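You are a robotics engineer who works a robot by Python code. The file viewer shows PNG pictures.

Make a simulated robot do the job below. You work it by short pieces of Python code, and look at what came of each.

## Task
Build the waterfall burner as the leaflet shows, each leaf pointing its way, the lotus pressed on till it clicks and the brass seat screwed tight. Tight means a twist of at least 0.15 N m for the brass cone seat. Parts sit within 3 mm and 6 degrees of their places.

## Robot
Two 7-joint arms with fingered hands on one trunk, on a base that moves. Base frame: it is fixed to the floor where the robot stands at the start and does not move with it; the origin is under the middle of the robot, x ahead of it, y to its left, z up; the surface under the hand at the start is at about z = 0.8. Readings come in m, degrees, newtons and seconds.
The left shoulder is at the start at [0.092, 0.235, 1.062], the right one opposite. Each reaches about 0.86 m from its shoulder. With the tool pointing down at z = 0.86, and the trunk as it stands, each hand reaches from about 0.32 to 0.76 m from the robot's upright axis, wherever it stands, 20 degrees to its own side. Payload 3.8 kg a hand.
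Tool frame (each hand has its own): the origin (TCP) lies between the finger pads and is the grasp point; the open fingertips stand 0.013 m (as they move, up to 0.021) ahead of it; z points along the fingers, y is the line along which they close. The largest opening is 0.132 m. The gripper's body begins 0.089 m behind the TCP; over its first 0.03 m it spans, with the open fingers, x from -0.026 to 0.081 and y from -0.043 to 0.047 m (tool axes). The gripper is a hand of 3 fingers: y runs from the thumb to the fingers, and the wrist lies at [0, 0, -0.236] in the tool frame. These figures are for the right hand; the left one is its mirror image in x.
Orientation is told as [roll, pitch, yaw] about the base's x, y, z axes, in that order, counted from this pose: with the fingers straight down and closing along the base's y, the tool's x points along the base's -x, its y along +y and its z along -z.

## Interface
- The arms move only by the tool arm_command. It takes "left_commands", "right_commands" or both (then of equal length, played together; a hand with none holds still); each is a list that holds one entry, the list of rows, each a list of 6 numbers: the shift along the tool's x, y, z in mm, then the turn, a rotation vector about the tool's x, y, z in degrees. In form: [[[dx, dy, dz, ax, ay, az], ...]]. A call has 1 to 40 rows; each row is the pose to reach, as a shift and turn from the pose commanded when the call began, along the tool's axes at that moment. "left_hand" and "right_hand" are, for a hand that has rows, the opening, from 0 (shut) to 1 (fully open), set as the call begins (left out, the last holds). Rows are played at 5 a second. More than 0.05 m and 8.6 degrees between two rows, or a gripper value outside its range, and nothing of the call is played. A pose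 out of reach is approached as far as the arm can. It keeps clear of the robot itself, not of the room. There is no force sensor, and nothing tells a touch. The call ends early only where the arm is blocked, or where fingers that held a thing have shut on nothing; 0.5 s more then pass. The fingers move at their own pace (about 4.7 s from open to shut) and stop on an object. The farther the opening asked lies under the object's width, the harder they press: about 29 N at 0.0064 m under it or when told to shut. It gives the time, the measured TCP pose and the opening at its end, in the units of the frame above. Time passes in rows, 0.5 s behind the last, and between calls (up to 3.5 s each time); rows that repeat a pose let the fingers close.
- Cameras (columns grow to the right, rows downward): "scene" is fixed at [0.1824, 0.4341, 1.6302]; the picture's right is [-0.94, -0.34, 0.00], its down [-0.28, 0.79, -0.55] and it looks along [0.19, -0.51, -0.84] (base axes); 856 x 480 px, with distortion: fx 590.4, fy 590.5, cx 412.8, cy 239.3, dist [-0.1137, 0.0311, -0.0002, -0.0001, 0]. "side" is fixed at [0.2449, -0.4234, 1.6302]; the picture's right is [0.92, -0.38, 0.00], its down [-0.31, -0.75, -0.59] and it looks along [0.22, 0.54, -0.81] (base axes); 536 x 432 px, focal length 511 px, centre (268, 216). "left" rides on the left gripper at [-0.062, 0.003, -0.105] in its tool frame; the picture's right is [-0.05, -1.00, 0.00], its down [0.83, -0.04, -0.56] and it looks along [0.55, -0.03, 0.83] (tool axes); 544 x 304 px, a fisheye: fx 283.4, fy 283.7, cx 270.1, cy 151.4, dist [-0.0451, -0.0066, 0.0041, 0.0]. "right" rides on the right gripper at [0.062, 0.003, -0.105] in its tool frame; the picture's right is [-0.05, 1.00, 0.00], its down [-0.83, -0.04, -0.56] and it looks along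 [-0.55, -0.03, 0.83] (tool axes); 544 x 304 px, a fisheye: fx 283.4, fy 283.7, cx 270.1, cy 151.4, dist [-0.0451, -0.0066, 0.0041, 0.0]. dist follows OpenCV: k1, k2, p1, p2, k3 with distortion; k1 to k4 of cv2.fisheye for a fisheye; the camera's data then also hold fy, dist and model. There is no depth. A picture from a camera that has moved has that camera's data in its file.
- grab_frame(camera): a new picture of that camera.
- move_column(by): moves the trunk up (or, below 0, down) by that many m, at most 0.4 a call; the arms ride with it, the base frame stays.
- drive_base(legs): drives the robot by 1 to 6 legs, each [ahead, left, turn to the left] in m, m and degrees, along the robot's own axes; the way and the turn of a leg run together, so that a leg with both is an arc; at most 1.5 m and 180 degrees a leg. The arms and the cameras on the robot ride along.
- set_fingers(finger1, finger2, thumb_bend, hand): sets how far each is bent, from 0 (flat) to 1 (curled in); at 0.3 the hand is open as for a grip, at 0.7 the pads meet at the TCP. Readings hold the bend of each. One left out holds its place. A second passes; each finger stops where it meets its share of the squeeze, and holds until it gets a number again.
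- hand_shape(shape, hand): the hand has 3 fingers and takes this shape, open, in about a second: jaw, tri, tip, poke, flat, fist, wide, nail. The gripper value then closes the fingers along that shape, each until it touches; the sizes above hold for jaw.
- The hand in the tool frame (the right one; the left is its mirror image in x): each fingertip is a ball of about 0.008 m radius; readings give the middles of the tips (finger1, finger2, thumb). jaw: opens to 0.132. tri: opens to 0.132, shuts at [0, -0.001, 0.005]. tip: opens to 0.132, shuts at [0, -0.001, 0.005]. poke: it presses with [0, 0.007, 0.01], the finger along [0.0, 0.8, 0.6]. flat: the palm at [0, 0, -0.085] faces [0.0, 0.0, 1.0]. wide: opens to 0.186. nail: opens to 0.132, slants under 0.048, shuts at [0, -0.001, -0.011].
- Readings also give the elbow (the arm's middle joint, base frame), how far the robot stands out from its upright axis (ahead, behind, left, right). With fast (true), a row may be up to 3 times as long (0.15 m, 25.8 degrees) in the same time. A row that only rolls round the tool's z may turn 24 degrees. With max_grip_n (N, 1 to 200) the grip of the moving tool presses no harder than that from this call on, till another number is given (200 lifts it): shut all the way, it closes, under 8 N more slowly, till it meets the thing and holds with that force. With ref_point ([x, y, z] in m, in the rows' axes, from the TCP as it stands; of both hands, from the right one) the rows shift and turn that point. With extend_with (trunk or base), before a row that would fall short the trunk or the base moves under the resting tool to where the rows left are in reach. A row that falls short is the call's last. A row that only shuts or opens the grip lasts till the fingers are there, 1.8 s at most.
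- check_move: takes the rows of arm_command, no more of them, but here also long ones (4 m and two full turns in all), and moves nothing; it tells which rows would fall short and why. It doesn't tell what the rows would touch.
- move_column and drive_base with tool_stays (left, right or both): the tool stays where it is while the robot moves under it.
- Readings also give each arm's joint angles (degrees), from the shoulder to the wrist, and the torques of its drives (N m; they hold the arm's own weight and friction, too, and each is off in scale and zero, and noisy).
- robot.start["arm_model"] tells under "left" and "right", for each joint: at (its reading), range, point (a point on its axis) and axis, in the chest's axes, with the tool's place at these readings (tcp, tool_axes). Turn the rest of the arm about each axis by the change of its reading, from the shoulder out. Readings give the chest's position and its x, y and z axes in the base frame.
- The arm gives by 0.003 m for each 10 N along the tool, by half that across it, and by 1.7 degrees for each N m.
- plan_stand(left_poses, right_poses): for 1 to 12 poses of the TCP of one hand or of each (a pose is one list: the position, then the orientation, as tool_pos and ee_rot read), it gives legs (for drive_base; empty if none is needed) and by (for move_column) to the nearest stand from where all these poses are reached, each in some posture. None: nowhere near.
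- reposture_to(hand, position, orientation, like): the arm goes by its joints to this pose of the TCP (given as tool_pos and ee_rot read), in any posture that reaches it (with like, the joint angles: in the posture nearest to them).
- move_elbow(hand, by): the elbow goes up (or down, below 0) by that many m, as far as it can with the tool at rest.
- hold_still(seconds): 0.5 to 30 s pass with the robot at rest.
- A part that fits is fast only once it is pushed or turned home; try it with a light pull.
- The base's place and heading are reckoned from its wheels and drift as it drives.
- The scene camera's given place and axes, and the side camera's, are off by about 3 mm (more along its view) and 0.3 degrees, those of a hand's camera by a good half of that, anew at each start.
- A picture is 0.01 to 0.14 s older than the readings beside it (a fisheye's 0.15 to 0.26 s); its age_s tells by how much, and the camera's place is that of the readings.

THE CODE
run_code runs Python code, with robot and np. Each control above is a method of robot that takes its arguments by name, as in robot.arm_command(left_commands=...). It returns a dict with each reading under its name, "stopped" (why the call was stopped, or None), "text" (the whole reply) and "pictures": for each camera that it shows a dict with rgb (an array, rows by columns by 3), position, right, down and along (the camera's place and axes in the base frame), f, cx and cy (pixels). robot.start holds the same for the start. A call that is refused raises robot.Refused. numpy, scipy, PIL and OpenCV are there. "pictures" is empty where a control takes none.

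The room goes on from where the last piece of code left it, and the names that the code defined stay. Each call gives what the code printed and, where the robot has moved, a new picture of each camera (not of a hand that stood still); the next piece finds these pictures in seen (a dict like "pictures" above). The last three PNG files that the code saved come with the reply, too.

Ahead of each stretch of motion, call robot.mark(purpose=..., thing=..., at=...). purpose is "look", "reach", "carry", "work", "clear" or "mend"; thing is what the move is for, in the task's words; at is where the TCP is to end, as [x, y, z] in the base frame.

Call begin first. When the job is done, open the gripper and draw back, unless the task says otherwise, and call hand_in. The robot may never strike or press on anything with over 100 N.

Request:
begin()

```text
The code runs in /workdir/runs/start0.
time: 0.0
left_tool_pos: [0.4632, 0.2247, 1.0076]
left_ee_rot: [0.0, 0.0, 0.0]
left_width: 0.1318
left_shape: jaw
left_bend: [0.3, 0.3, 0.3]
left_fingertips: [[-0.0116, 0.074, 0.0051], [0.0121, 0.0743, 0.0045], [0.0, -0.0755, 0.004]]
left_joint angles: [109.1, 73.2, -44.9, 107.5, -73.7, 114.3, -25.3]
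left_joint torques: [13.59, 4.4, 4.87, -0.53, -0.02, 0.02, 0.0]
left_elbow: [0.3242, 0.454, 1.1143]
right_tool_pos: [0.4229, -0.1182, 1.0083]
right_ee_rot: [-0.1, 0.1, -0.1]
right_width: 0.1321
right_shape: jaw
right_bend: [0.3, 0.3, 0.3]
right_fingertips: [[0.0122, 0.0734, 0.0053], [-0.0121, 0.0736, 0.0043], [-0.0001, -0.0751, 0.0039]]
right_joint angles: [114.0, 57.5, -45.0, 112.3, 108.0, -115.0, -4.0]
right_joint torques: [14.24, 3.32, 6.17, -0.19, 0.03, -0.01, 0.11]
right_elbow: [0.3769, -0.3816, 1.1102]
trunk travel left (down, up): [-0.359, 0.123]
robot x, y, heading: [-0.0033, 0.0013, 0.2]
stands out: [0.551, 0.28, 0.528, 0.454]
chest position: [0.0453, -0.0006, 1.0577]
chest axes: [[0.8802, 0.0, -0.4745], [0.0, 1.0, 0.0], [0.4745, 0.0, 0.8802]]
at 0 s; pictures: scene, right, left, side
```

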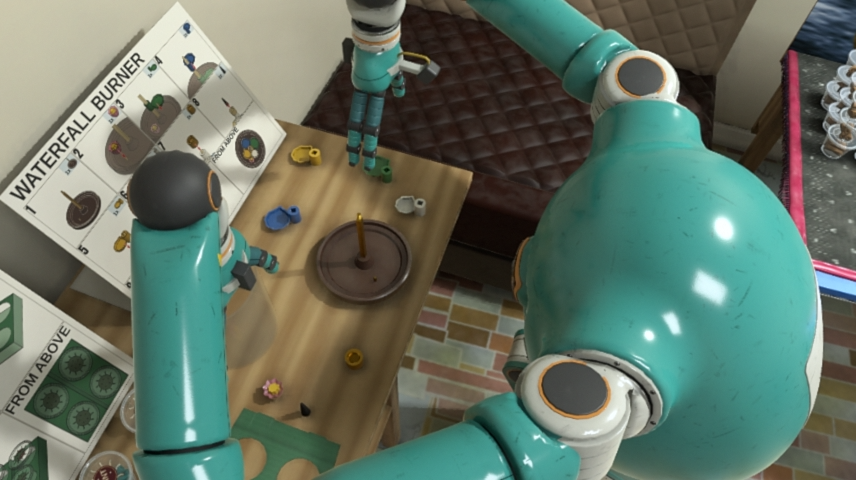

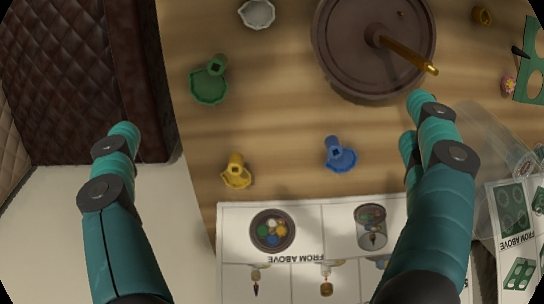

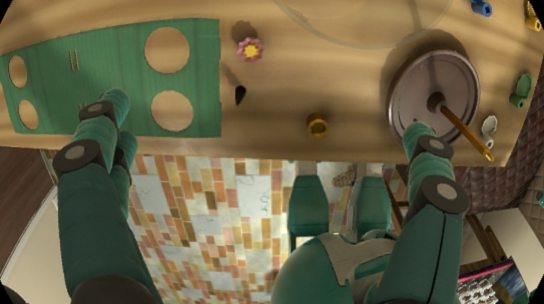

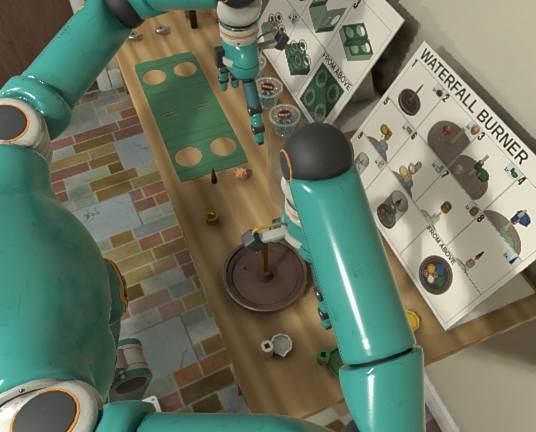

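```python
import cv2, os
from PIL import Image
print(os.getcwd())
S=robot.start
print(S.keys())
for k,v in S['pictures'].items():
    print(k,{a:(b if a!='rgb' else b.shape) for a,b in v.items()})
print(S['arm_model'])
def crop(p,box,s=4,name='c.png'):
    im=p['rgb'] if isinstance(p,dict) else p
    x0,y0,x1,y1=box
    c=cv2.resize(im[y0:y1,x0:x1],None,fx=s,fy=s,interpolation=cv2.INTER_CUBIC)
    Image.fromarray(c).save(name)
    return c
P=S['pictures']
crop(P['scene'],(0,0,300,300),4,'a.png')
crop(P['side'],(336,30,536,340),4,'b.png')
crop(P['right'],(200,180,420,304),5,'c.png')
```

```text
/workdir/runs/start0
dict_keys(['stopped', 'text', 'time', 'left_tool_pos', 'left_ee_rot', 'left_width', 'left_shape', 'left_bend', 'left_fingertips', 'left_joint angles', 'left_joint torques', 'left_elbow', 'right_tool_pos', 'right_ee_rot', 'right_width', 'right_shape', 'right_bend', 'right_fingertips', 'right_joint angles', 'right_joint torques', 'right_elbow', 'trunk travel left (down, up)', 'robot x, y, heading', 'stands out', 'chest position', 'chest axes', 'pictures', 'arm_model'])
scene {'position': array([0.1824, 0.4341, 1.6302]), 'right': array([-0.9406, -0.3396,  0.    ]), 'down': array([-0.2842,  0.7871, -0.5474]), 'along': array([ 0.1859, -0.5149, -0.8369]), 'f': 590.4, 'cx': 412.8, 'cy': 239.3, 'fy': 590.5, 'dist': array([-1.137e-01,  3.110e-02, -2.000e-04, -1.000e-04,  0.000e+00]), 'model': 'radial', 'age_s': 0.124, 'rgb': (480, 856, 3)}
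right {'position': array([ 0.3614, -0.1141,  1.1119]), 'right': array([ 5.480e-02,  9.984e-01, -1.000e-04]), 'down': array([ 0.8304, -0.0456,  0.5552]), 'along': array([ 0.5544, -0.0306, -0.8316]), 'f': 283.4, 'cx': 270.1, 'cy': 151.4, 'fy': 283.7, 'dist': array([-0.0451, -0.0066,  0.0041,  0.    ]), 'model': 'fisheye', 'age_s': 0.181, 'rgb': (304, 544, 3)}
left {'position': array([0.5271, 0.2286, 1.1135]), 'right': array([ 0.052 , -0.9986, -0.    ]), 'down': array([-0.8309, -0.0432,  0.5548]), 'along': array([-0.5541, -0.0289, -0.832 ]), 'f': 283.4, 'cx': 270.1, 'cy': 151.4, 'fy': 283.7, 'dist': array([-0.0451, -0.0066,  0.0041,  0.    ]), 'model': 'fisheye', 'age_s': 0.216, 'rgb': (304, 544, 3)}
side {'position': array([ 0.2449, -0.4234,  1.6302]), 'right': array([ 0.9248, -0.3805,  0.    ]), 'down': array([-0.3076, -0.7477, -0.5885]), 'along': array([ 0.2239,  0.5442, -0.8085]), 'f': 511.0, 'cx': 268.0, 'cy': 216.0, 'age_s': 0.109, 'rgb': (432, 536, 3)}
{'left': {'at': [109.12, 73.23, -44.9, 107.55, -73.75, 114.29, -25.25], 'range': [[-66.0, 170.0], [-23.0, 147.0], [-147.0, 147.0], [2.0, 144.0], [-164.0, 164.0], [-115.0, 115.0], [-172.0, 172.0]], 'point': [[0.02, 0.1739, 0.0], [0.0393, 0.2349, 0.0259], [0.0903, 0.3063, 0.0665], [0.2189, 0.4543, 0.1821], [0.2507, 0.391, 0.2523], [0.2805, 0.2242, 0.3629], [0.3066, 0.2242, 0.3145]], 'axis': [[0.0, -0.9553, -0.2955], [-0.3275, -0.2792, 0.9027], [-0.5277, -0.7384, -0.4199], [0.7863, -0.2377, -0.5702], [-0.1472, 0.8243, -0.5466], [0.7961, 0.4267, 0.4291], [-0.4745, 0.0, 0.8803]], 'slides': [False, False, False, False, False, False, False], 'tcp': [0.3926, 0.2242, 0.1549], 'tool_axes': [[-0.8803, -0.0001, -0.4745], [-0.0001, 1.0, -0.0001], [0.4745, 0.0, -0.8803]]}, 'right': {'at': [114.0, 57.45, -44.98, 112.29, 107.98, -115.01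, -3.95], 'range': [[-66.0, 170.0], [-23.0, 147.0], [-147.0, 147.0], [2.0, 144.0], [-164.0, 164.0], [-115.0, 115.0], [-172.0, 172.0]], 'point': [[0.02, -0.1739, 0.0], [0.0386, -0.2344, 0.0274], [0.1061, -0.2853, 0.0746], [0.2672, -0.3814, 0.2034], [0.274, -0.3012, 0.2622], [0.2448, -0.1183, 0.3438], [0.2709, -0.1183, 0.2954]], 'axis': [[0.0, -0.9553, 0.2955], [0.4067, -0.27, -0.8728], [0.6971, -0.5257, 0.4875], [-0.7051, -0.3797, 0.5988], [-0.1444, 0.9038, 0.403], [0.878, -0.0708, 0.4734], [0.4747, 0.0005, -0.8802]], 'slides': [False, False, False, False, False, False, False], 'tcp': [0.357, -0.1182, 0.1357], 'tool_axes': [[-0.8802, 0.0019, -0.4747], [0.0014, 1.0, 0.0013], [0.4747, 0.0005, -0.8802]]}}
at 0 s; pictures: a.png, b.png, c.png
```

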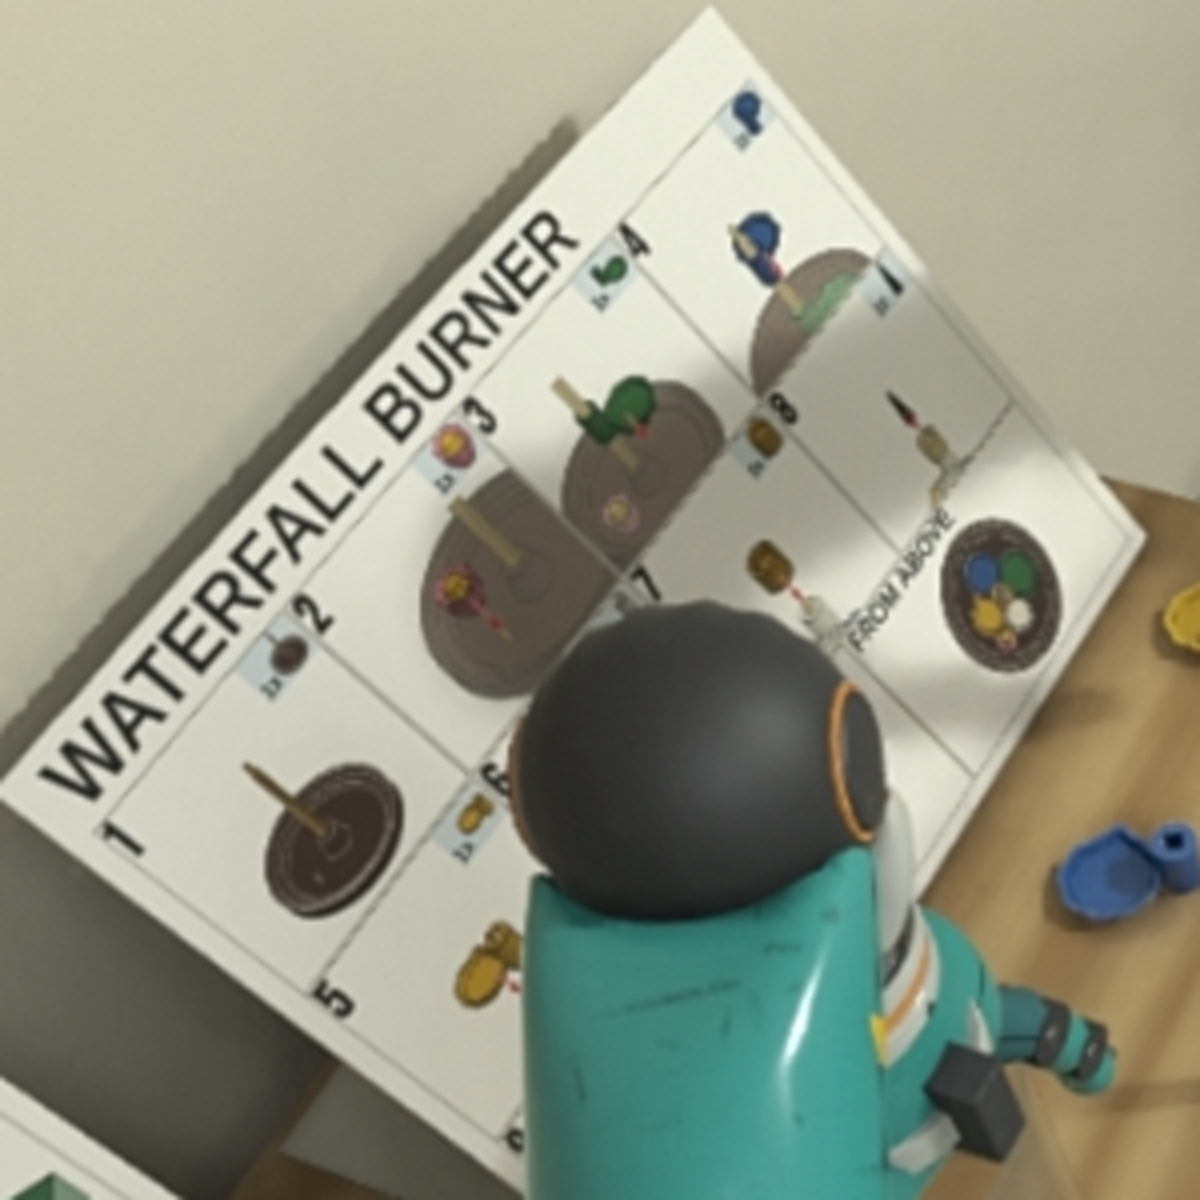

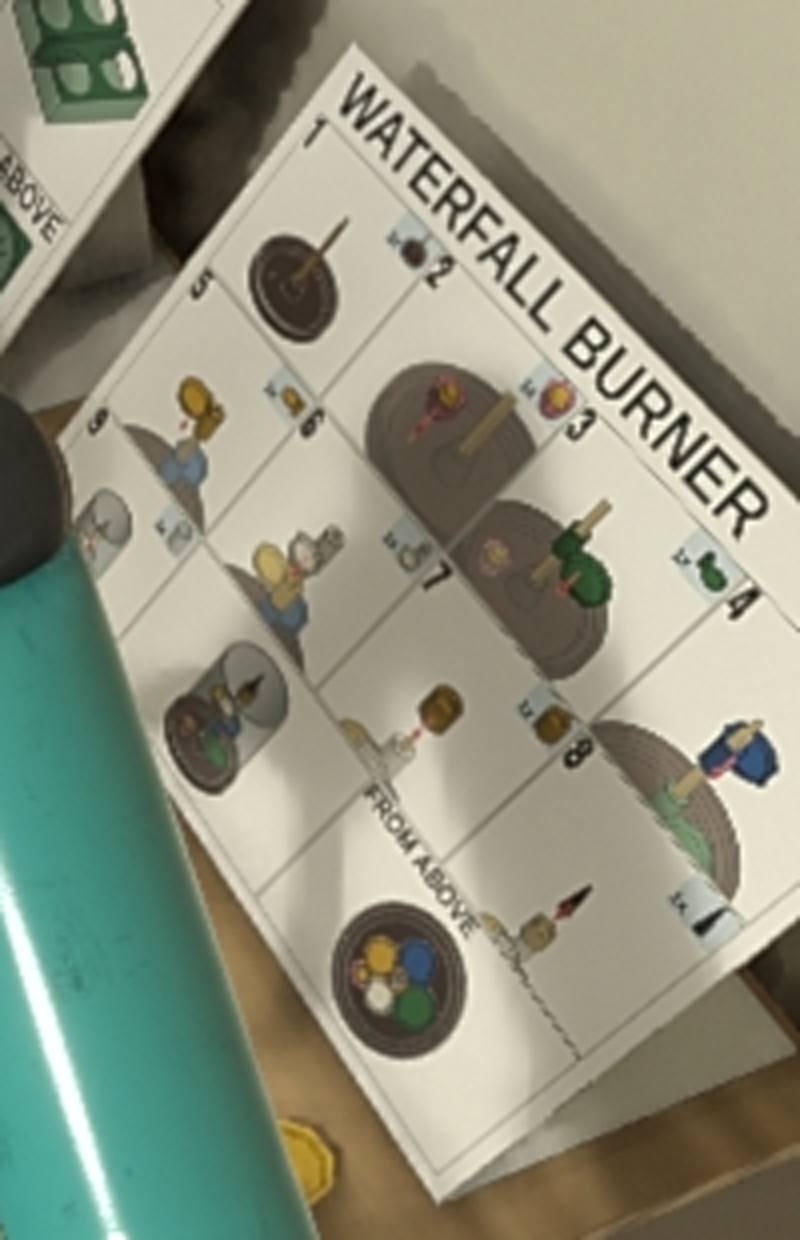

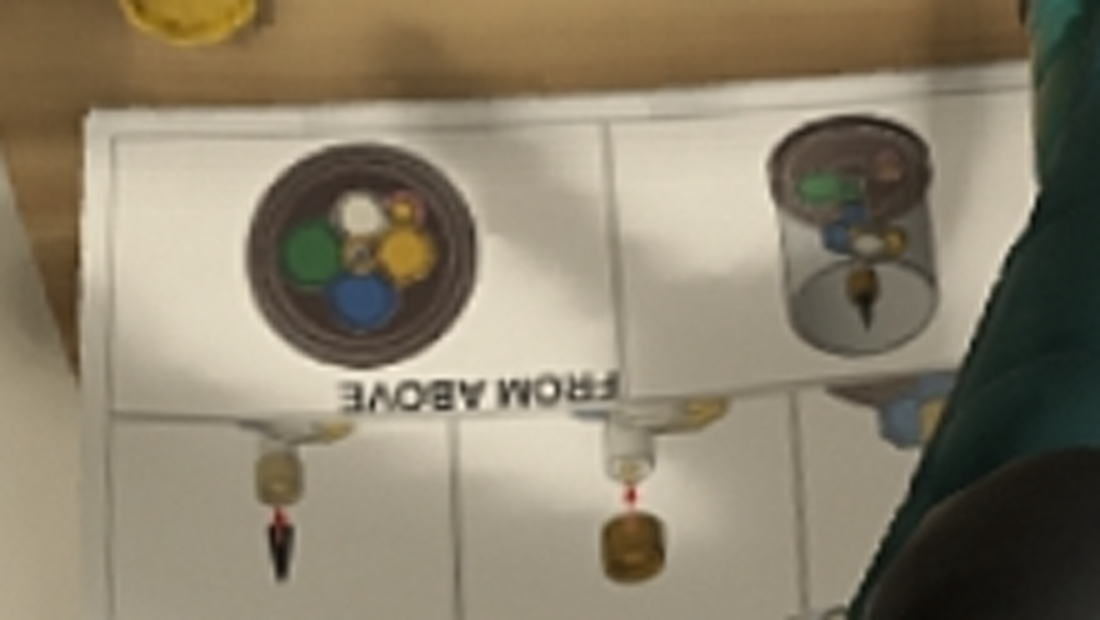

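```python
from scipy.spatial.transform import Rotation as Rot
def camR(p): return np.array([p['right'],p['down'],p['along']]).T
def Kof(p): return np.array([[p['f'],0,p['cx']],[0,p.get('fy',p['f']),p['cy']],[0,0,1.]])
def ray(p,u,v):
    K=Kof(p); pt=np.array([[[u,v]]],float)
    m=p.get('model')
    if m=='fisheye': n=cv2.fisheye.undistortPoints(pt,K,np.array(p['dist'],float))[0,0]
    elif m=='radial': n=cv2.undistortPointsIter(pt,K,np.array(p['dist'],float),None,None,(3,50,1e-9))[0,0]
    else: n=np.array([(u-p['cx'])/p['f'],(v-p['cy'])/p['f']])
    d=camR(p)@np.array([n[0],n[1],1.]); return np.array(p['position'],float),d/np.linalg.norm(d)
def proj(p,X):
    X=np.asarray(X,float); sh=X.shape[:-1]
    c=(X.reshape(-1,3)-p['position'])@camR(p)
    m=p.get('model'); K=Kof(p)
    if m=='fisheye':
        r=np.hypot(c[:,0],c[:,1])+1e-12; th=np.arctan2(r,c[:,2]); k=p['dist']
        td=th*(1+k[0]*th**2+k[1]*th**4+k[2]*th**6+k[3]*th**8)
        x=c[:,0]/r*td; y=c[:,1]/r*td
    else:
        x=c[:,0]/c[:,2]; y=c[:,1]/c[:,2]
        if m=='radial':
            k1,k2,p1,p2,k3=p['dist']; r2=x*x+y*y; f=1+k1*r2+k2*r2**2+k3*r2**3
            x,y=x*f+2*p1*x*y+p2*(r2+2*x*x), y*f+p1*(r2+2*y*y)+2*p2*x*y
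    return np.stack([K[0,0]*x+K[0,2],K[1,1]*y+K[1,2]],-1).reshape(sh+(2,))
def onz(p,u,v,z):
    o,d=ray(p,u,v); return o+d*(z-o[2])/d[2]
def tri(obs):
    A=np.zeros((3,3)); b=np.zeros(3)
    for p,u,v in obs:
        o,d=ray(p,u,v); M=np.eye(3)-np.outer(d,d); A+=M; b+=M@o
    X=np.linalg.solve(A,b)
    return X,[np.round(proj(p,X)-[u,v],1) for p,u,v in obs]
def gcrop(p,box,s=6,name='c.png',step=10,pts=None,gain=1.0):
    im=p['rgb'] if isinstance(p,dict) else p
    x0,y0,x1,y1=box
    c=cv2.resize(im[y0:y1,x0:x1],None,fx=s,fy=s,interpolation=cv2.INTER_CUBIC)
    if gain!=1: c=(255*(c/255.)**(1/gain)).astype(np.uint8)
    c=np.ascontiguousarray(c)
    for x in range((x0//step+1)*step,x1,step):
        X=int((x-x0+.5)*s); cv2.line(c,(X,0),(X,8),(255,255,0),1); cv2.putText(c,str(x),(X-12,20),0,0.38,(255,255,0),1)
    for y in range((y0//step+1)*step,y1,step):
        Y=int((y-y0+.5)*s); cv2.line(c,(0,Y),(8,Y),(255,255,0),1); cv2.putText(c,str(y),(10,Y+4),0,0.38,(255,255,0),1)
    if pts is not None:
        for u,v in np.asarray(pts).reshape(-1,2):
            cv2.circle(c,(int(round((u-x0+.5)*s)),int(round((v-y0+.5)*s))),1,(255,0,0),-1)
    if name: Image.fromarray(c).save(name)
    return c
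P0=P
gcrop(P['scene'],(240,125,440,315),6,'a.png')
gcrop(P['scene'],(200,260,400,440),6,'b.png')
gcrop(P['side'],(190,150,350,380),5,'c.png')
```

```text
at 0 s; pictures: a.png, b.png, c.png
```

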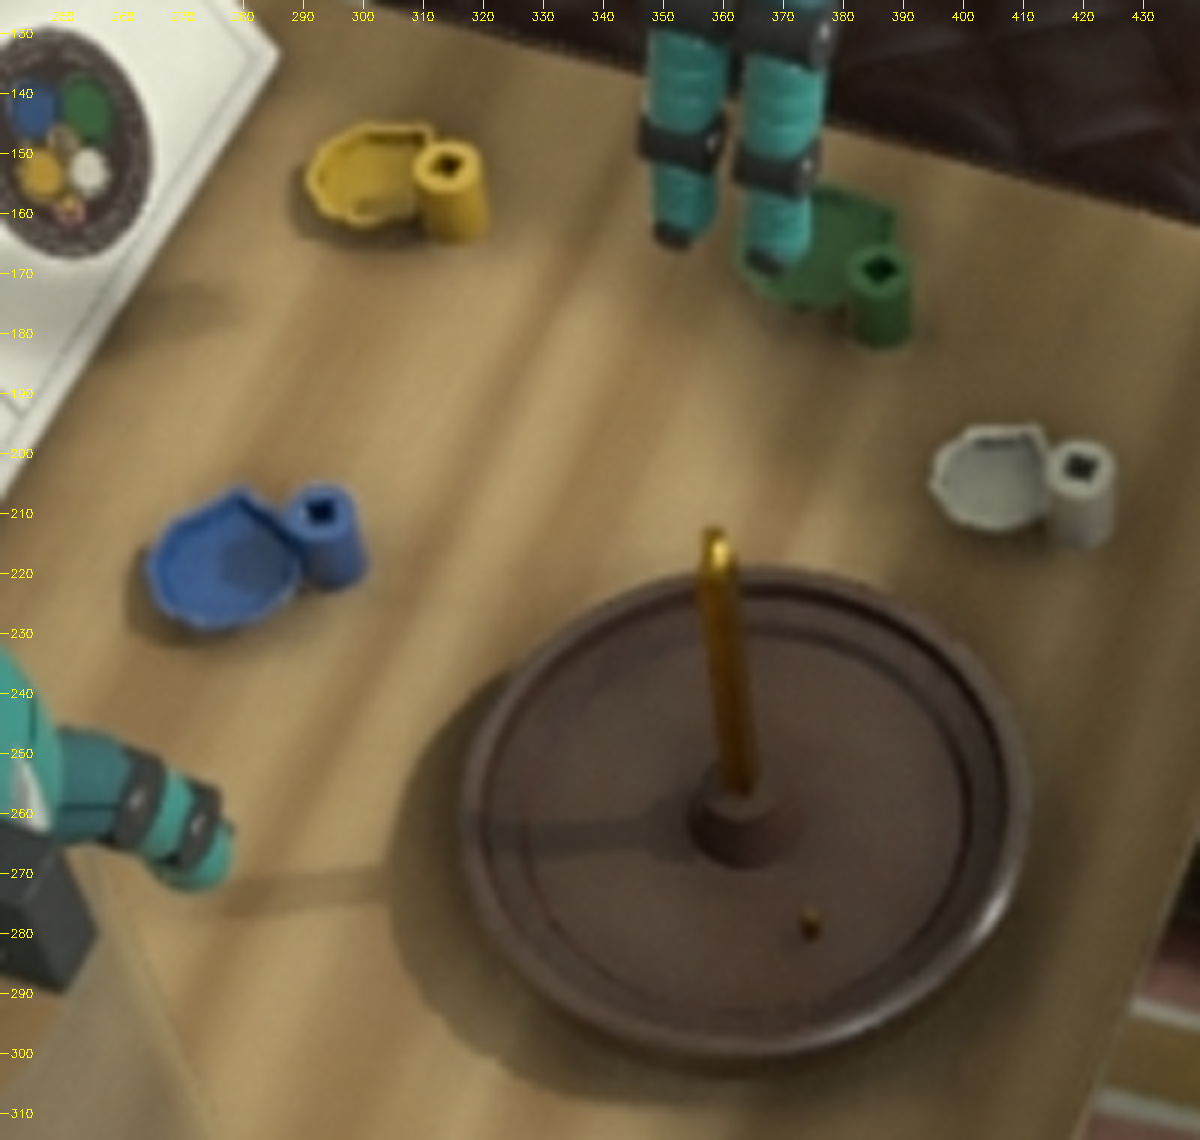

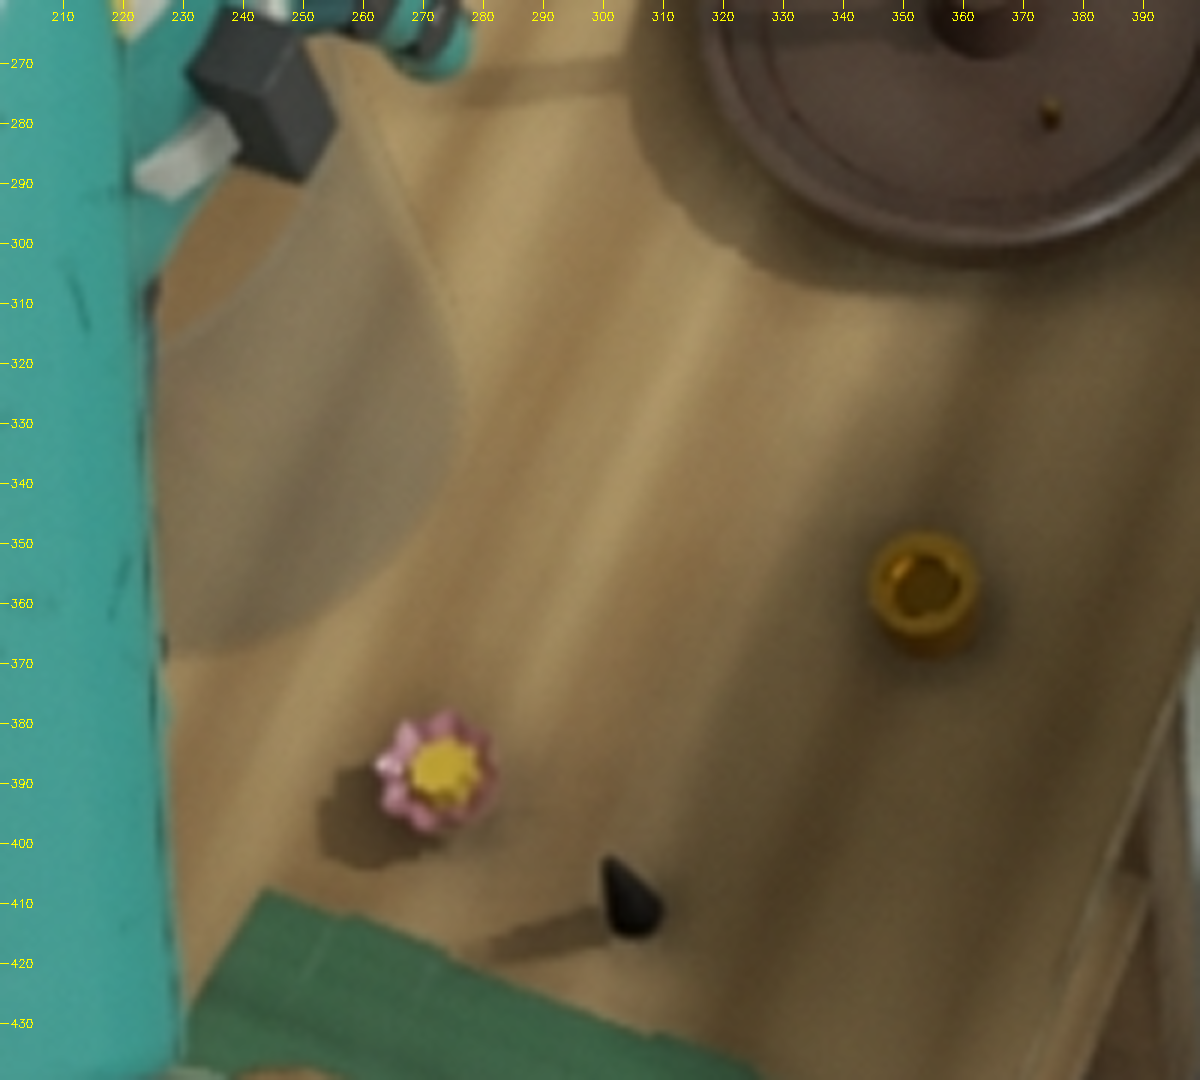

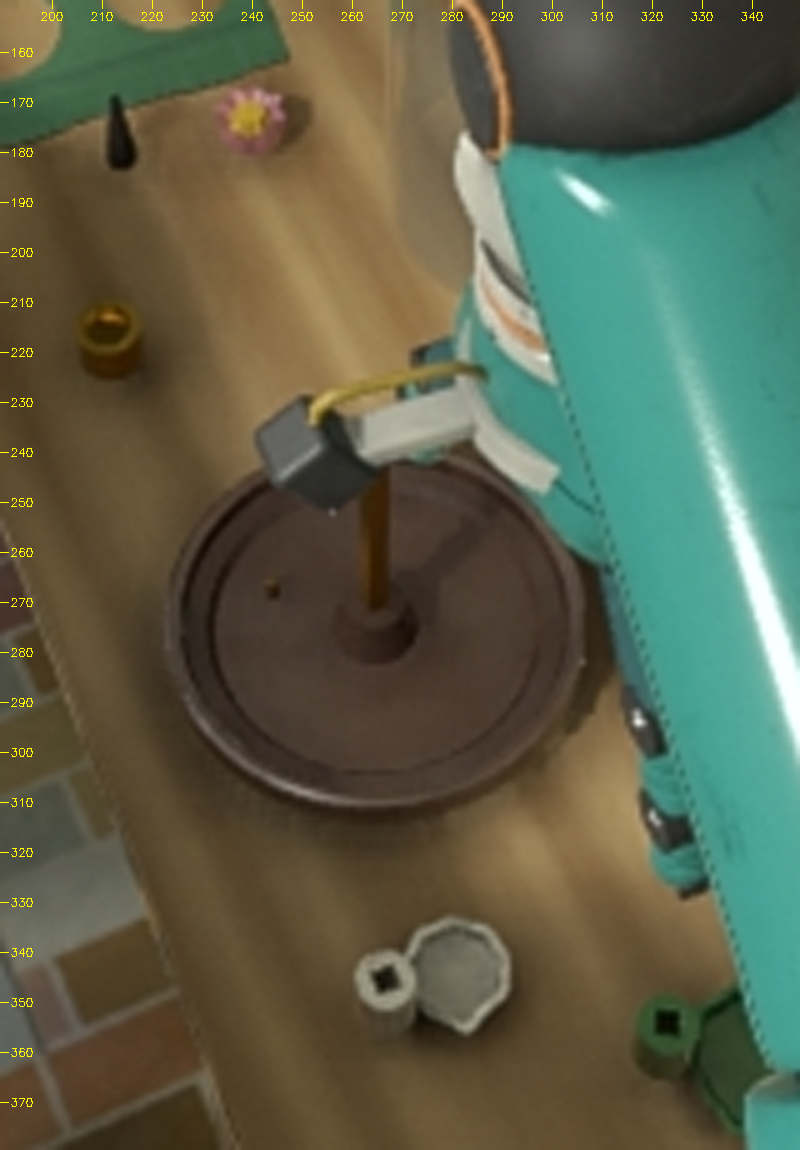

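```python
gcrop(P['right'],(180,0,380,200),6,'a.png')
gcrop(P['right'],(300,0,544,200),5,'b.png')
gcrop(P['left'],(210,0,544,180),4,'c.png')
```

```text
at 0 s; pictures: a.png, b.png, c.png
```

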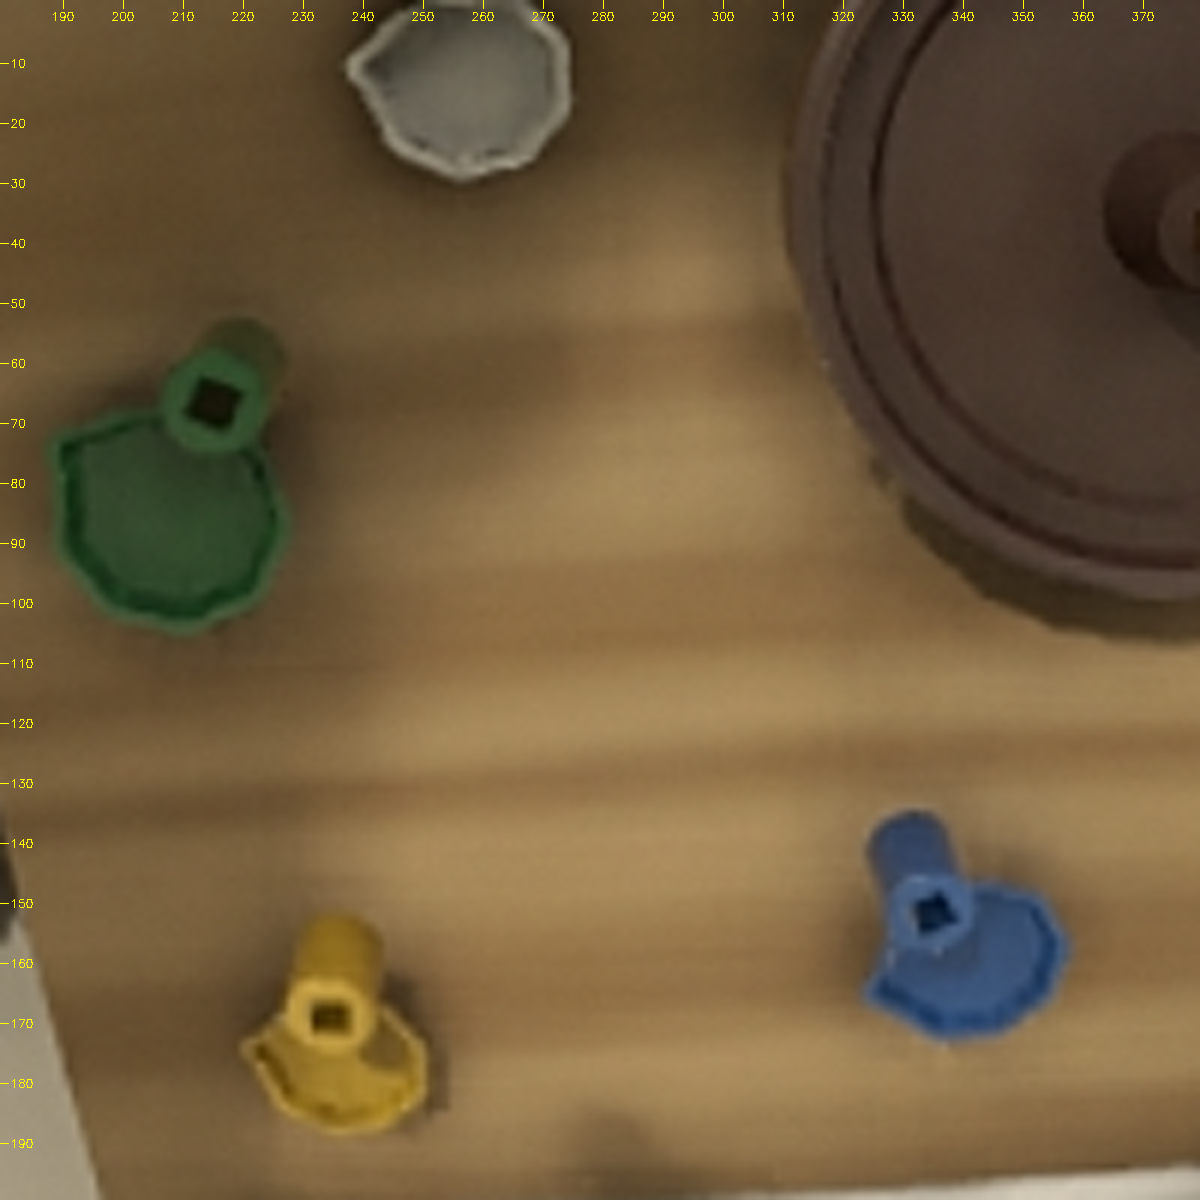

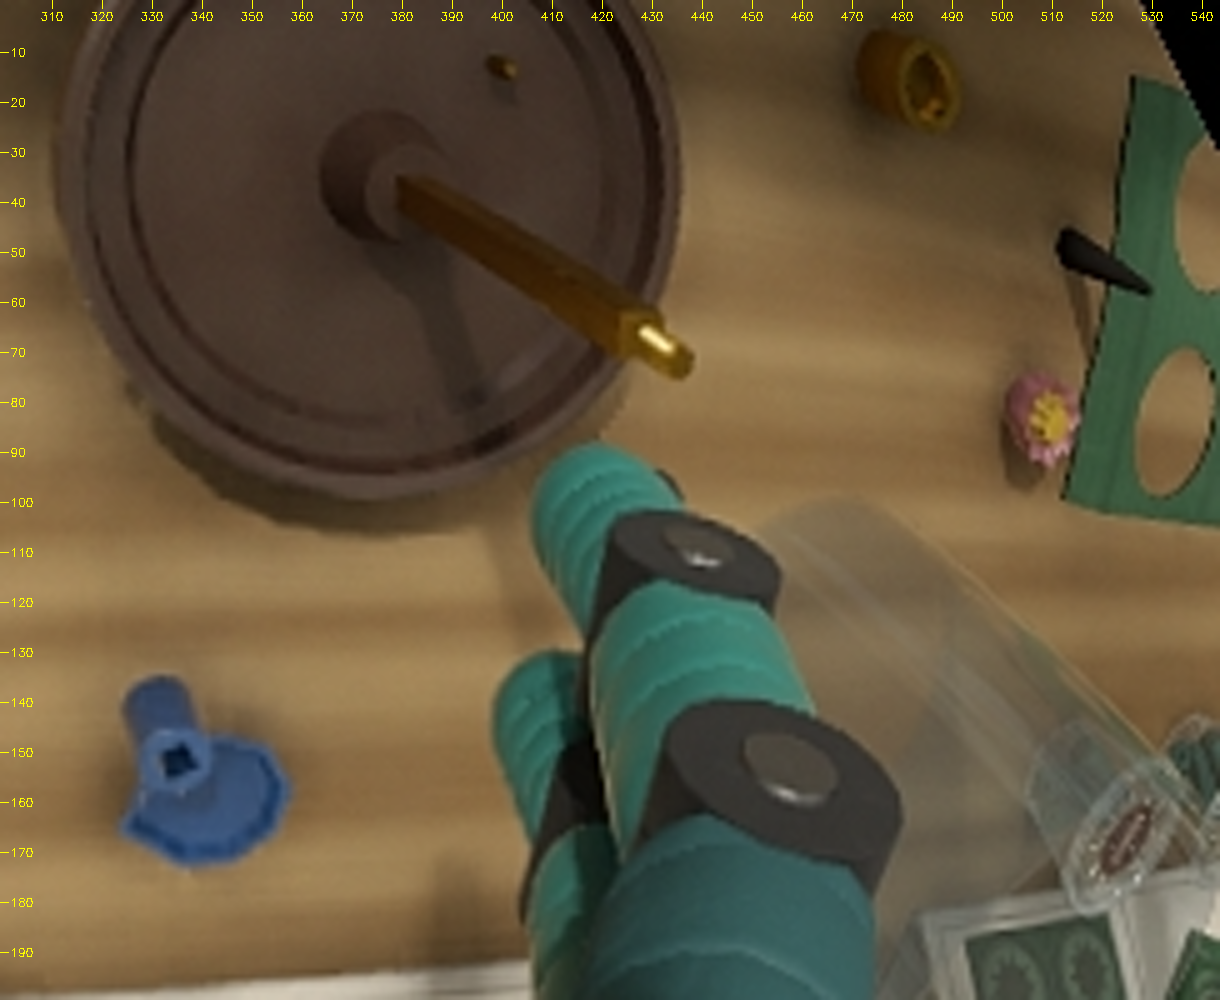

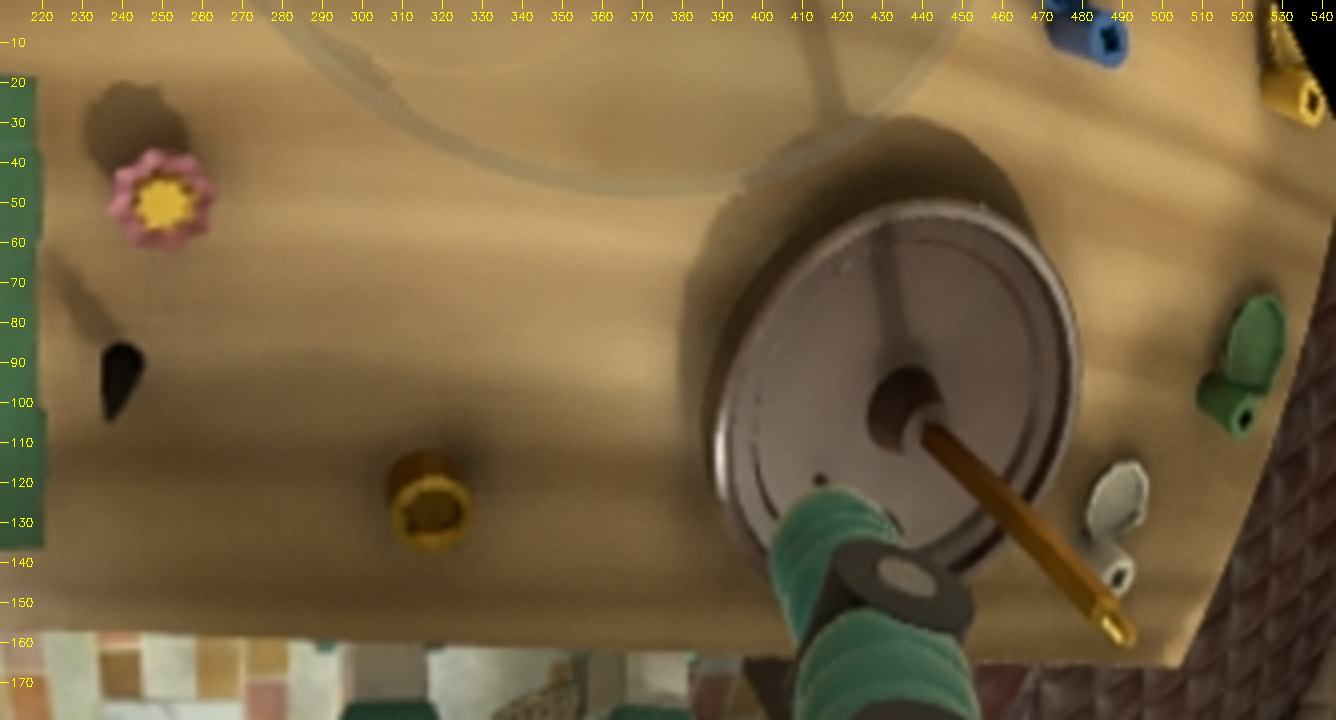

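```python
sc,sd,R0,L0=P0['scene'],P0['side'],P0['right'],P0['left']
O={
'yellow':[(sc,314.2,152.0),(R0,234.5,169.0),(L0,537.5,25)],
'blue':[(sc,292.8,209.7),(R0,335.2,151.7),(L0,486.8,10)],
'green':[(sc,386.0,169.2),(sd,322.9,354.1),(R0,215.2,66.7),(L0,520.8,104)],
'white':[(sc,419.7,202.3),(sd,266.5,345.3),(L0,489.3,143.8)],
'post':[(sc,358.7,213.7),(R0,434.9,71.7),(L0,490.5,158.3)],
'pin':[(sc,374.5,277.3),(sd,243.7,266.3),(R0,401.3,13.5)],
'seat':[(sc,353.5,356.7),(sd,211.1,214.7),(R0,485.3,16.9),(L0,317.5,127.8)],
'lotus':[(sc,273.3,387.5),(sd,239.3,172.7),(R0,509.5,83.5),(L0,250.3,50.3)],
'cone':[(sc,301.0,402.8),(sd,212.5,169.1),(R0,529.5,57.7),(L0,237,104)],
}
np.set_printoptions(precision=4,suppress=True,linewidth=150)
for k,o in O.items():
    print(k,*tri(o))
r=robot.grab_frame(camera='scene')
print(r.keys())
a=r['pictures']['scene']['rgb'].astype(int)-sc['rgb']
print(a.std(), r.get('time'))
```

```text
yellow [ 0.5854 -0.174   0.8233] [array([3.3, 3.6]), array([-0.8,  4.3]), array([ 1.1, -1. ])]
blue [ 0.5636 -0.0437  0.8252] [array([3.5, 3.6]), array([-0.2,  4.1]), array([ 1.8, -1.2])]
green [ 0.4462 -0.1753  0.8293] [array([3.3, 3.8]), array([1.7, 0.2]), array([1.1, 4.7]), array([1.6, 1.2])]
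white [ 0.3691 -0.1265  0.8306] [array([1.9, 3.3]), array([ 2.7, -0.7]), array([1.8, 1. ])]
post [0.4169 0.0002 0.9425] [array([2.8, 3.4]), array([0.4, 4.7]), array([ 3. , -0.3])]
pin [0.3867 0.0269 0.8277] [array([3.7, 1. ]), array([2.1, 0.5]), array([2.9, 2.7])]
seat [0.3689 0.1614 0.8226] [array([2.1, 2.9]), array([1.7, 1.2]), array([2.6, 2.4]), array([2.2, 0.8])]
lotus [0.4581 0.2434 0.8204] [array([2.5, 3.1]), array([1.6, 1.3]), array([2.4, 2.5]), array([ 2.2, -0.2])]
cone [0.4051 0.2547 0.8436] [array([2.5, 2.8]), array([1.6, 1. ]), array([2.2, 2.3]), array([ 2. , -0.1])]
dict_keys(['stopped', 'text', 'taken', 'pictures'])
1.1009115578842041 None
at 0 s; pictures: none, as the robot has not moved
```

```python
def grab(cam,n=4):
    ps=[robot.grab_frame(camera=cam)['pictures'][cam] for i in range(n)]
    p=dict(ps[-1]); p['rgbf']=np.mean([q['rgb'].astype(np.float32) for q in ps],0); p['rgb']=np.clip(p['rgbf']+.5,0,255).astype(np.uint8); p['cam']=cam
    return p
r=robot.grab_frame(camera='left'); print(r['text'], r['taken'])
A0={c:grab(c) for c in ['scene','side','left','right']}
for c in A0: print(c,A0[c]['position'],A0[c]['along'],(A0[c]['rgbf']-P0[c]['rgb']).std())
gcrop(A0['left'],(0,0,280,170),5,'a.png',gain=1.3)
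gcrop(A0['side'],(100,20,320,230),5,'b.png',gain=1.3)
gcrop(A0['scene'],(200,380,400,480),6,'c.png',gain=1.3)
```

```text
taken 
scene [0.1824 0.4341 1.6302] [ 0.1859 -0.5149 -0.8369] 0.8695472
side [ 0.2449 -0.4234  1.6302] [ 0.2239  0.5442 -0.8085] 0.87082326
left [0.5271 0.2286 1.1135] [-0.5541 -0.0289 -0.832 ] 1.57941
right [ 0.3614 -0.1141  1.1119] [ 0.5544 -0.0306 -0.8316] 1.7905148
at 0 s; pictures: a.png, b.png, c.png
```

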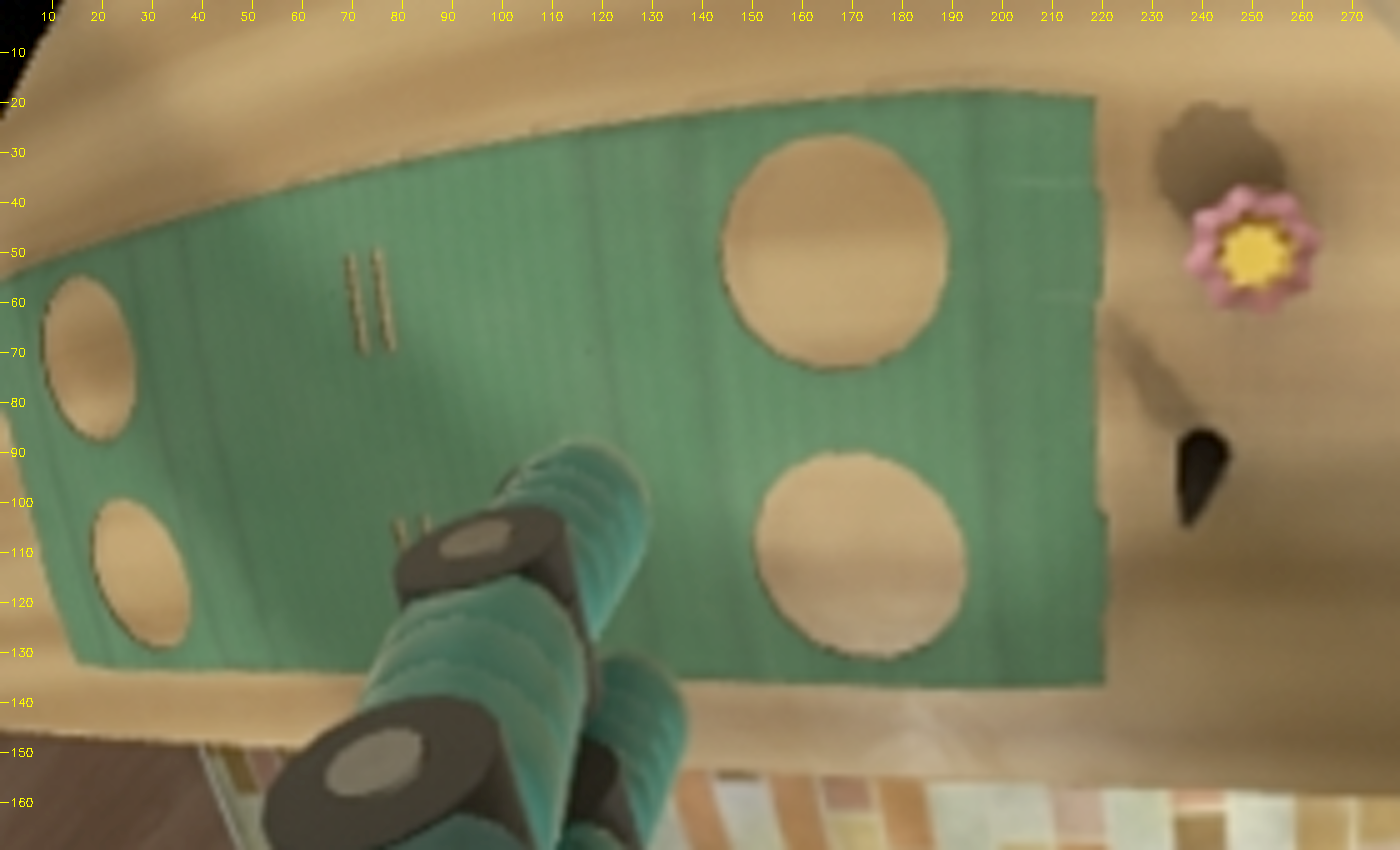

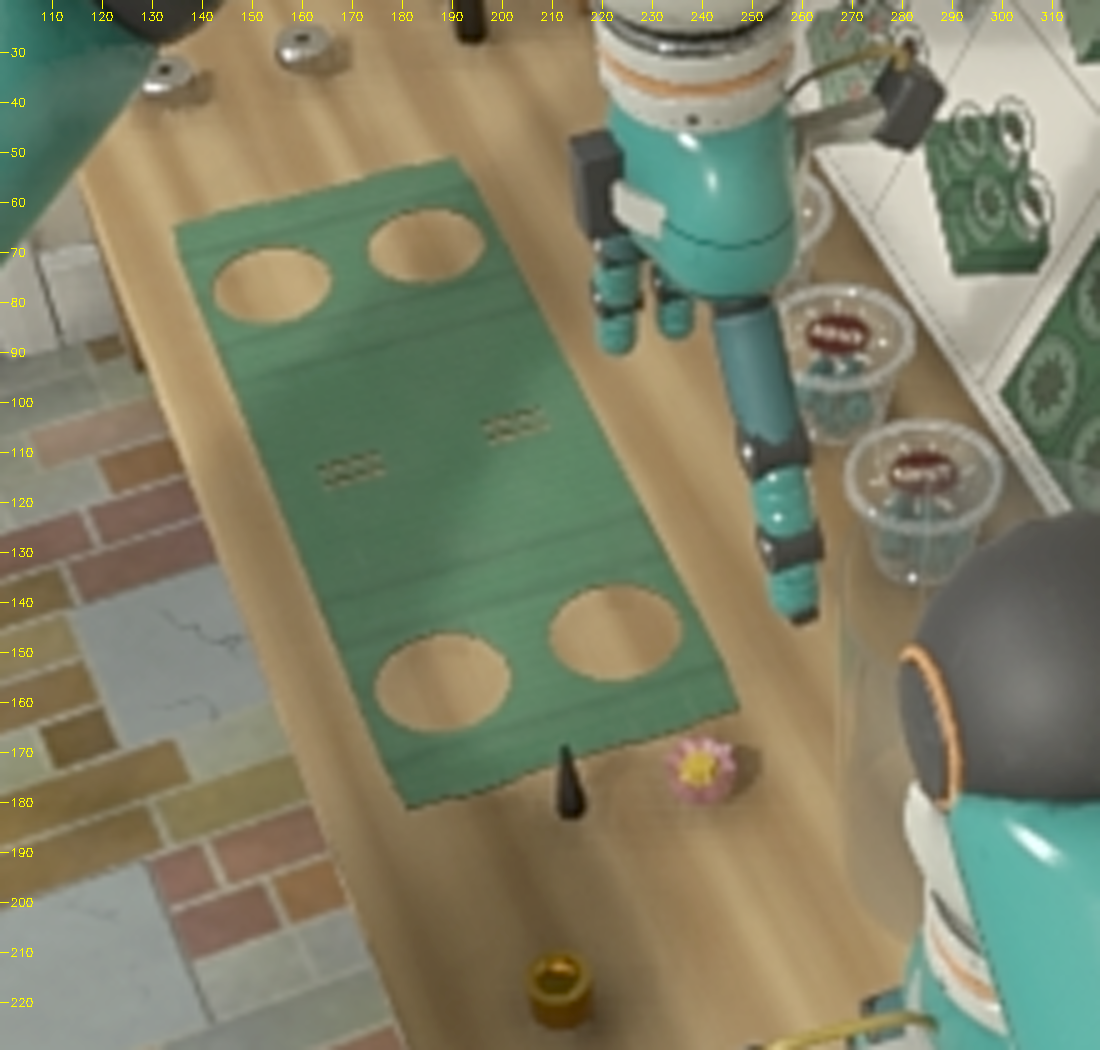

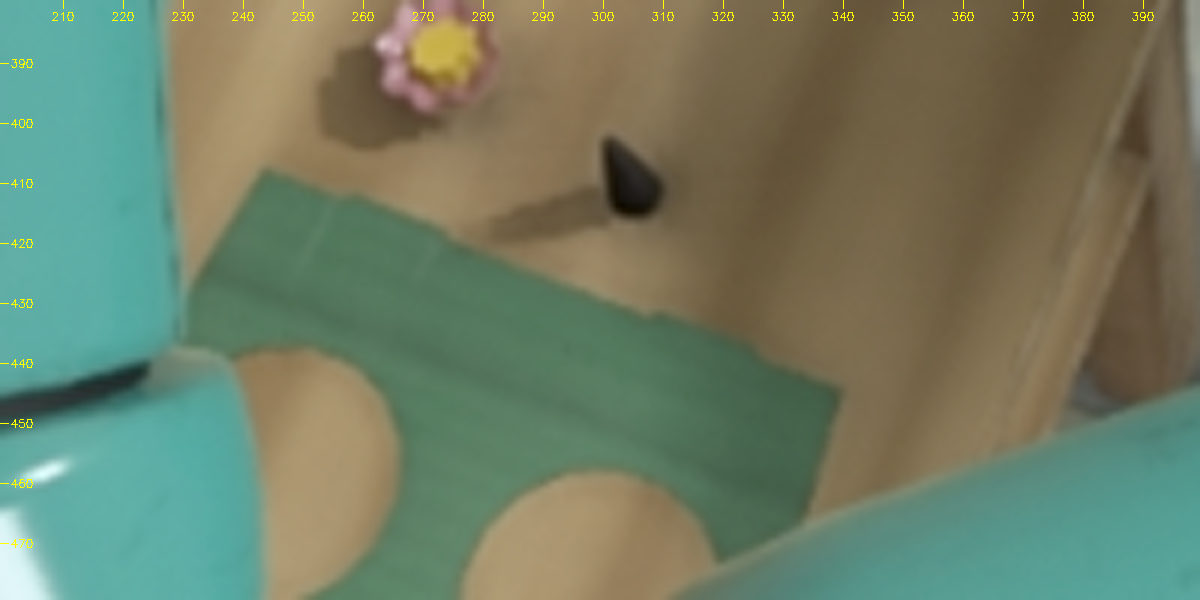

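```python
from scipy.optimize import least_squares
for c in P0: P0[c]['cam']=c
O['card1']=[(sc,243.2,407.2),(sd,247.2,161.3),(R0,511.6,99.0),(L0,218.5,18.7)]
O['card2']=[(sc,339.5,444.0),(sd,180.7,181.2),(R0,525.9,14.5),(L0,220.3,136.0)]
O['card3']=[(sd,134.0,65.0),(L0,14.5,132.0)]
O['h1']=[(sd,222.5,146.0),(L0,166.2,50.2)]
O['h2']=[(sd,188.0,155.9),(L0,171.5,111.0)]
O['h3']=[(sd,184.8,68.6),(L0,16.8,71.0)]
O['h4']=[(sd,153.9,76.7),(L0,27.0,114.3)]
O['leafletc']=[(sc,286.0,133.8),(sd,445.5,330.0),(R0,216.5,201.5)]
O['fa']=[(sc,249.8,148.2),(sd,435.3,274.4),(R0,271.8,231.0)]
CAMS=['scene','side','left','right']
def corr(p,e):
    q=dict(p); R=camR(p); U,_,Vt=np.linalg.svd(R); R=U@Vt
    q['position']=np.array(p['position'])+R@e[:3]; R2=R@Rot.from_rotvec(e[3:]).as_matrix()
    q['right'],q['down'],q['along']=R2.T
    return q
sig={'scene':np.r_[.003,.003,.005,[np.radians(.3)]*3],'side':np.r_[.003,.003,.005,[np.radians(.3)]*3],'left':np.r_[.0017,.0017,.0025,[np.radians(.2)]*3],'right':np.r_[.0017,.0017,.0025,[np.radians(.2)]*3]}
names=list(O)
x0=np.r_[np.zeros(24),np.concatenate([tri(O[k])[0] for k in names])]
def res(x):
    C={c:corr(P0[c],x[6*i:6*i+6]) for i,c in enumerate(CAMS)}
    r=[x[6*i:6*i+6]/sig[c] for i,c in enumerate(CAMS)]
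    for j,k in enumerate(names):
        X=x[24+3*j:27+3*j]
        for p,u,v in O[k]: r.append((proj(C[p['cam']],X)-[u,v])/0.4)
    zs=np.array([x[24+3*names.index(k)+2] for k in ['card1','card2','card3','h1','h2','h3','h4']]); r.append((zs-zs.mean())/0.0005)
    zs=np.array([x[24+3*names.index(k)+2] for k in ['yellow','blue','green','white']]); r.append((zs-zs.mean())/0.0005)
    return np.concatenate(r)
s=least_squares(res,x0,x_scale=0.001,loss='soft_l1')
E={c:s.x[6*i:6*i+6] for i,c in enumerate(CAMS)}
for c in E: print(c,E[c][:3]*1000,np.degrees(E[c][3:]))
C0={c:corr(A0[c],E[c]) for c in CAMS}
X0={}
for j,k in enumerate(names):
    X=s.x[24+3*j:27+3*j]; X0[k]=X; print(k,X,[np.round(proj(C0[p['cam']],X)-[u,v],1) for p,u,v in O[k]])
def stretch(p,box,s,name,lo=60,hi=190):
    im=np.clip((p['rgbf']-lo)/(hi-lo)*255,0,255).astype(np.uint8); return gcrop(im,box,s,name)
stretch(A0['scene'],(100,200,300,400),5,'a.png')
stretch(A0['right'],(380,80,544,304),5,'b.png',30,170)
stretch(A0['side'],(250,90,400,230),6,'c.png',40,200)
```

```text
scene [-0.845   3.4339 -0.2182] [-0.2899  0.4656  0.1329]
side [1.4731 2.1997 0.8985] [-0.1212  0.0101  0.0587]
left [0.1043 0.1794 0.7411] [-0.0401  0.1119  0.2127]
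right [-0.0171  0.6169 -2.2701] [-0.3602  0.2178 -0.137 ]
yellow [ 0.5809 -0.1708  0.8254] [array([ 0. , -0.1]), array([0., 0.]), array([0., 0.])]
blue [ 0.5602 -0.0419  0.8256] [array([0.3, 0.1]), array([-0. , -0.1]), array([ 0.1, -0.4])]
green [ 0.4442 -0.1766  0.8254] [array([0.2, 0. ]), array([-0. , -0.2]), array([-0.1,  0.2]), array([-0.2,  0.1])]
white [ 0.3654 -0.1284  0.8254] [array([-0.1, -0.1]), array([0.1, 0. ]), array([-0.3,  0.2])]
post [0.4143 0.0023 0.9414] [array([-0.3,  0.1]), array([ 0. , -0.2]), array([0.3, 0. ])]
pin [0.3854 0.0292 0.819 ] [array([0.1, 0. ]), array([ 0.3, -0.1]), array([ 0. , -0.1])]
seat [0.3668 0.1625 0.8186] [array([-0.5, -0.1]), array([-0.2,  0.2]), array([-0. , -0.1]), array([-0.1,  0.1])]
lotus [0.4564 0.2446 0.8169] [array([-0.2,  0.1]), array([-0.2,  0. ]), array([ 0.1, -0. ]), array([ 0.2, -0. ])]
cone [0.4032 0.2562 0.8403] [array([-0.1, -0.1]), array([-0.3, -0.3]), array([-0.1, -0.1]), array([ 0. , -0.1])]
card1 [0.4891 0.2819 0.8006] [array([ 0.3, -0.1]), array([ 0.4, -0.1]), array([0.1, 0.3]), array([-0.1,  0.1])]
card2 [0.3392 0.2823 0.8008] [array([0.2, 0.2]), array([0.2, 0.1]), array([0.1, 0.2]), array([0.1, 0. ])]
card3 [0.3397 0.6987 0.8009] [array([-0.1, -0.1]), array([ 0.2, -0.1])]
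h1 [0.454  0.3449 0.8008] [array([0.1, 0.1]), array([-0.,  0.])]
h2 [0.3741 0.3452 0.8009] [array([0. , 0.2]), array([-0.1, -0. ])]
h3 [0.4551 0.6346 0.8008] [array([0. , 0.1]), array([-0.1,  0. ])]
h4 [0.3748 0.6348 0.8008] [array([-0.1, -0.2]), array([ 0.2, -0.1])]
leafletc [ 0.6627 -0.2123  0.8018] [array([0.1, 0.1]), array([-0.1,  0.5]), array([0.2, 0.6])]
fa [ 0.6851 -0.1276  0.8433] [array([-0.1, -0.2]), array([-0. , -0.1]), array([-0. , -0.2])]
at 0 s; pictures: a.png, b.png, c.png
```

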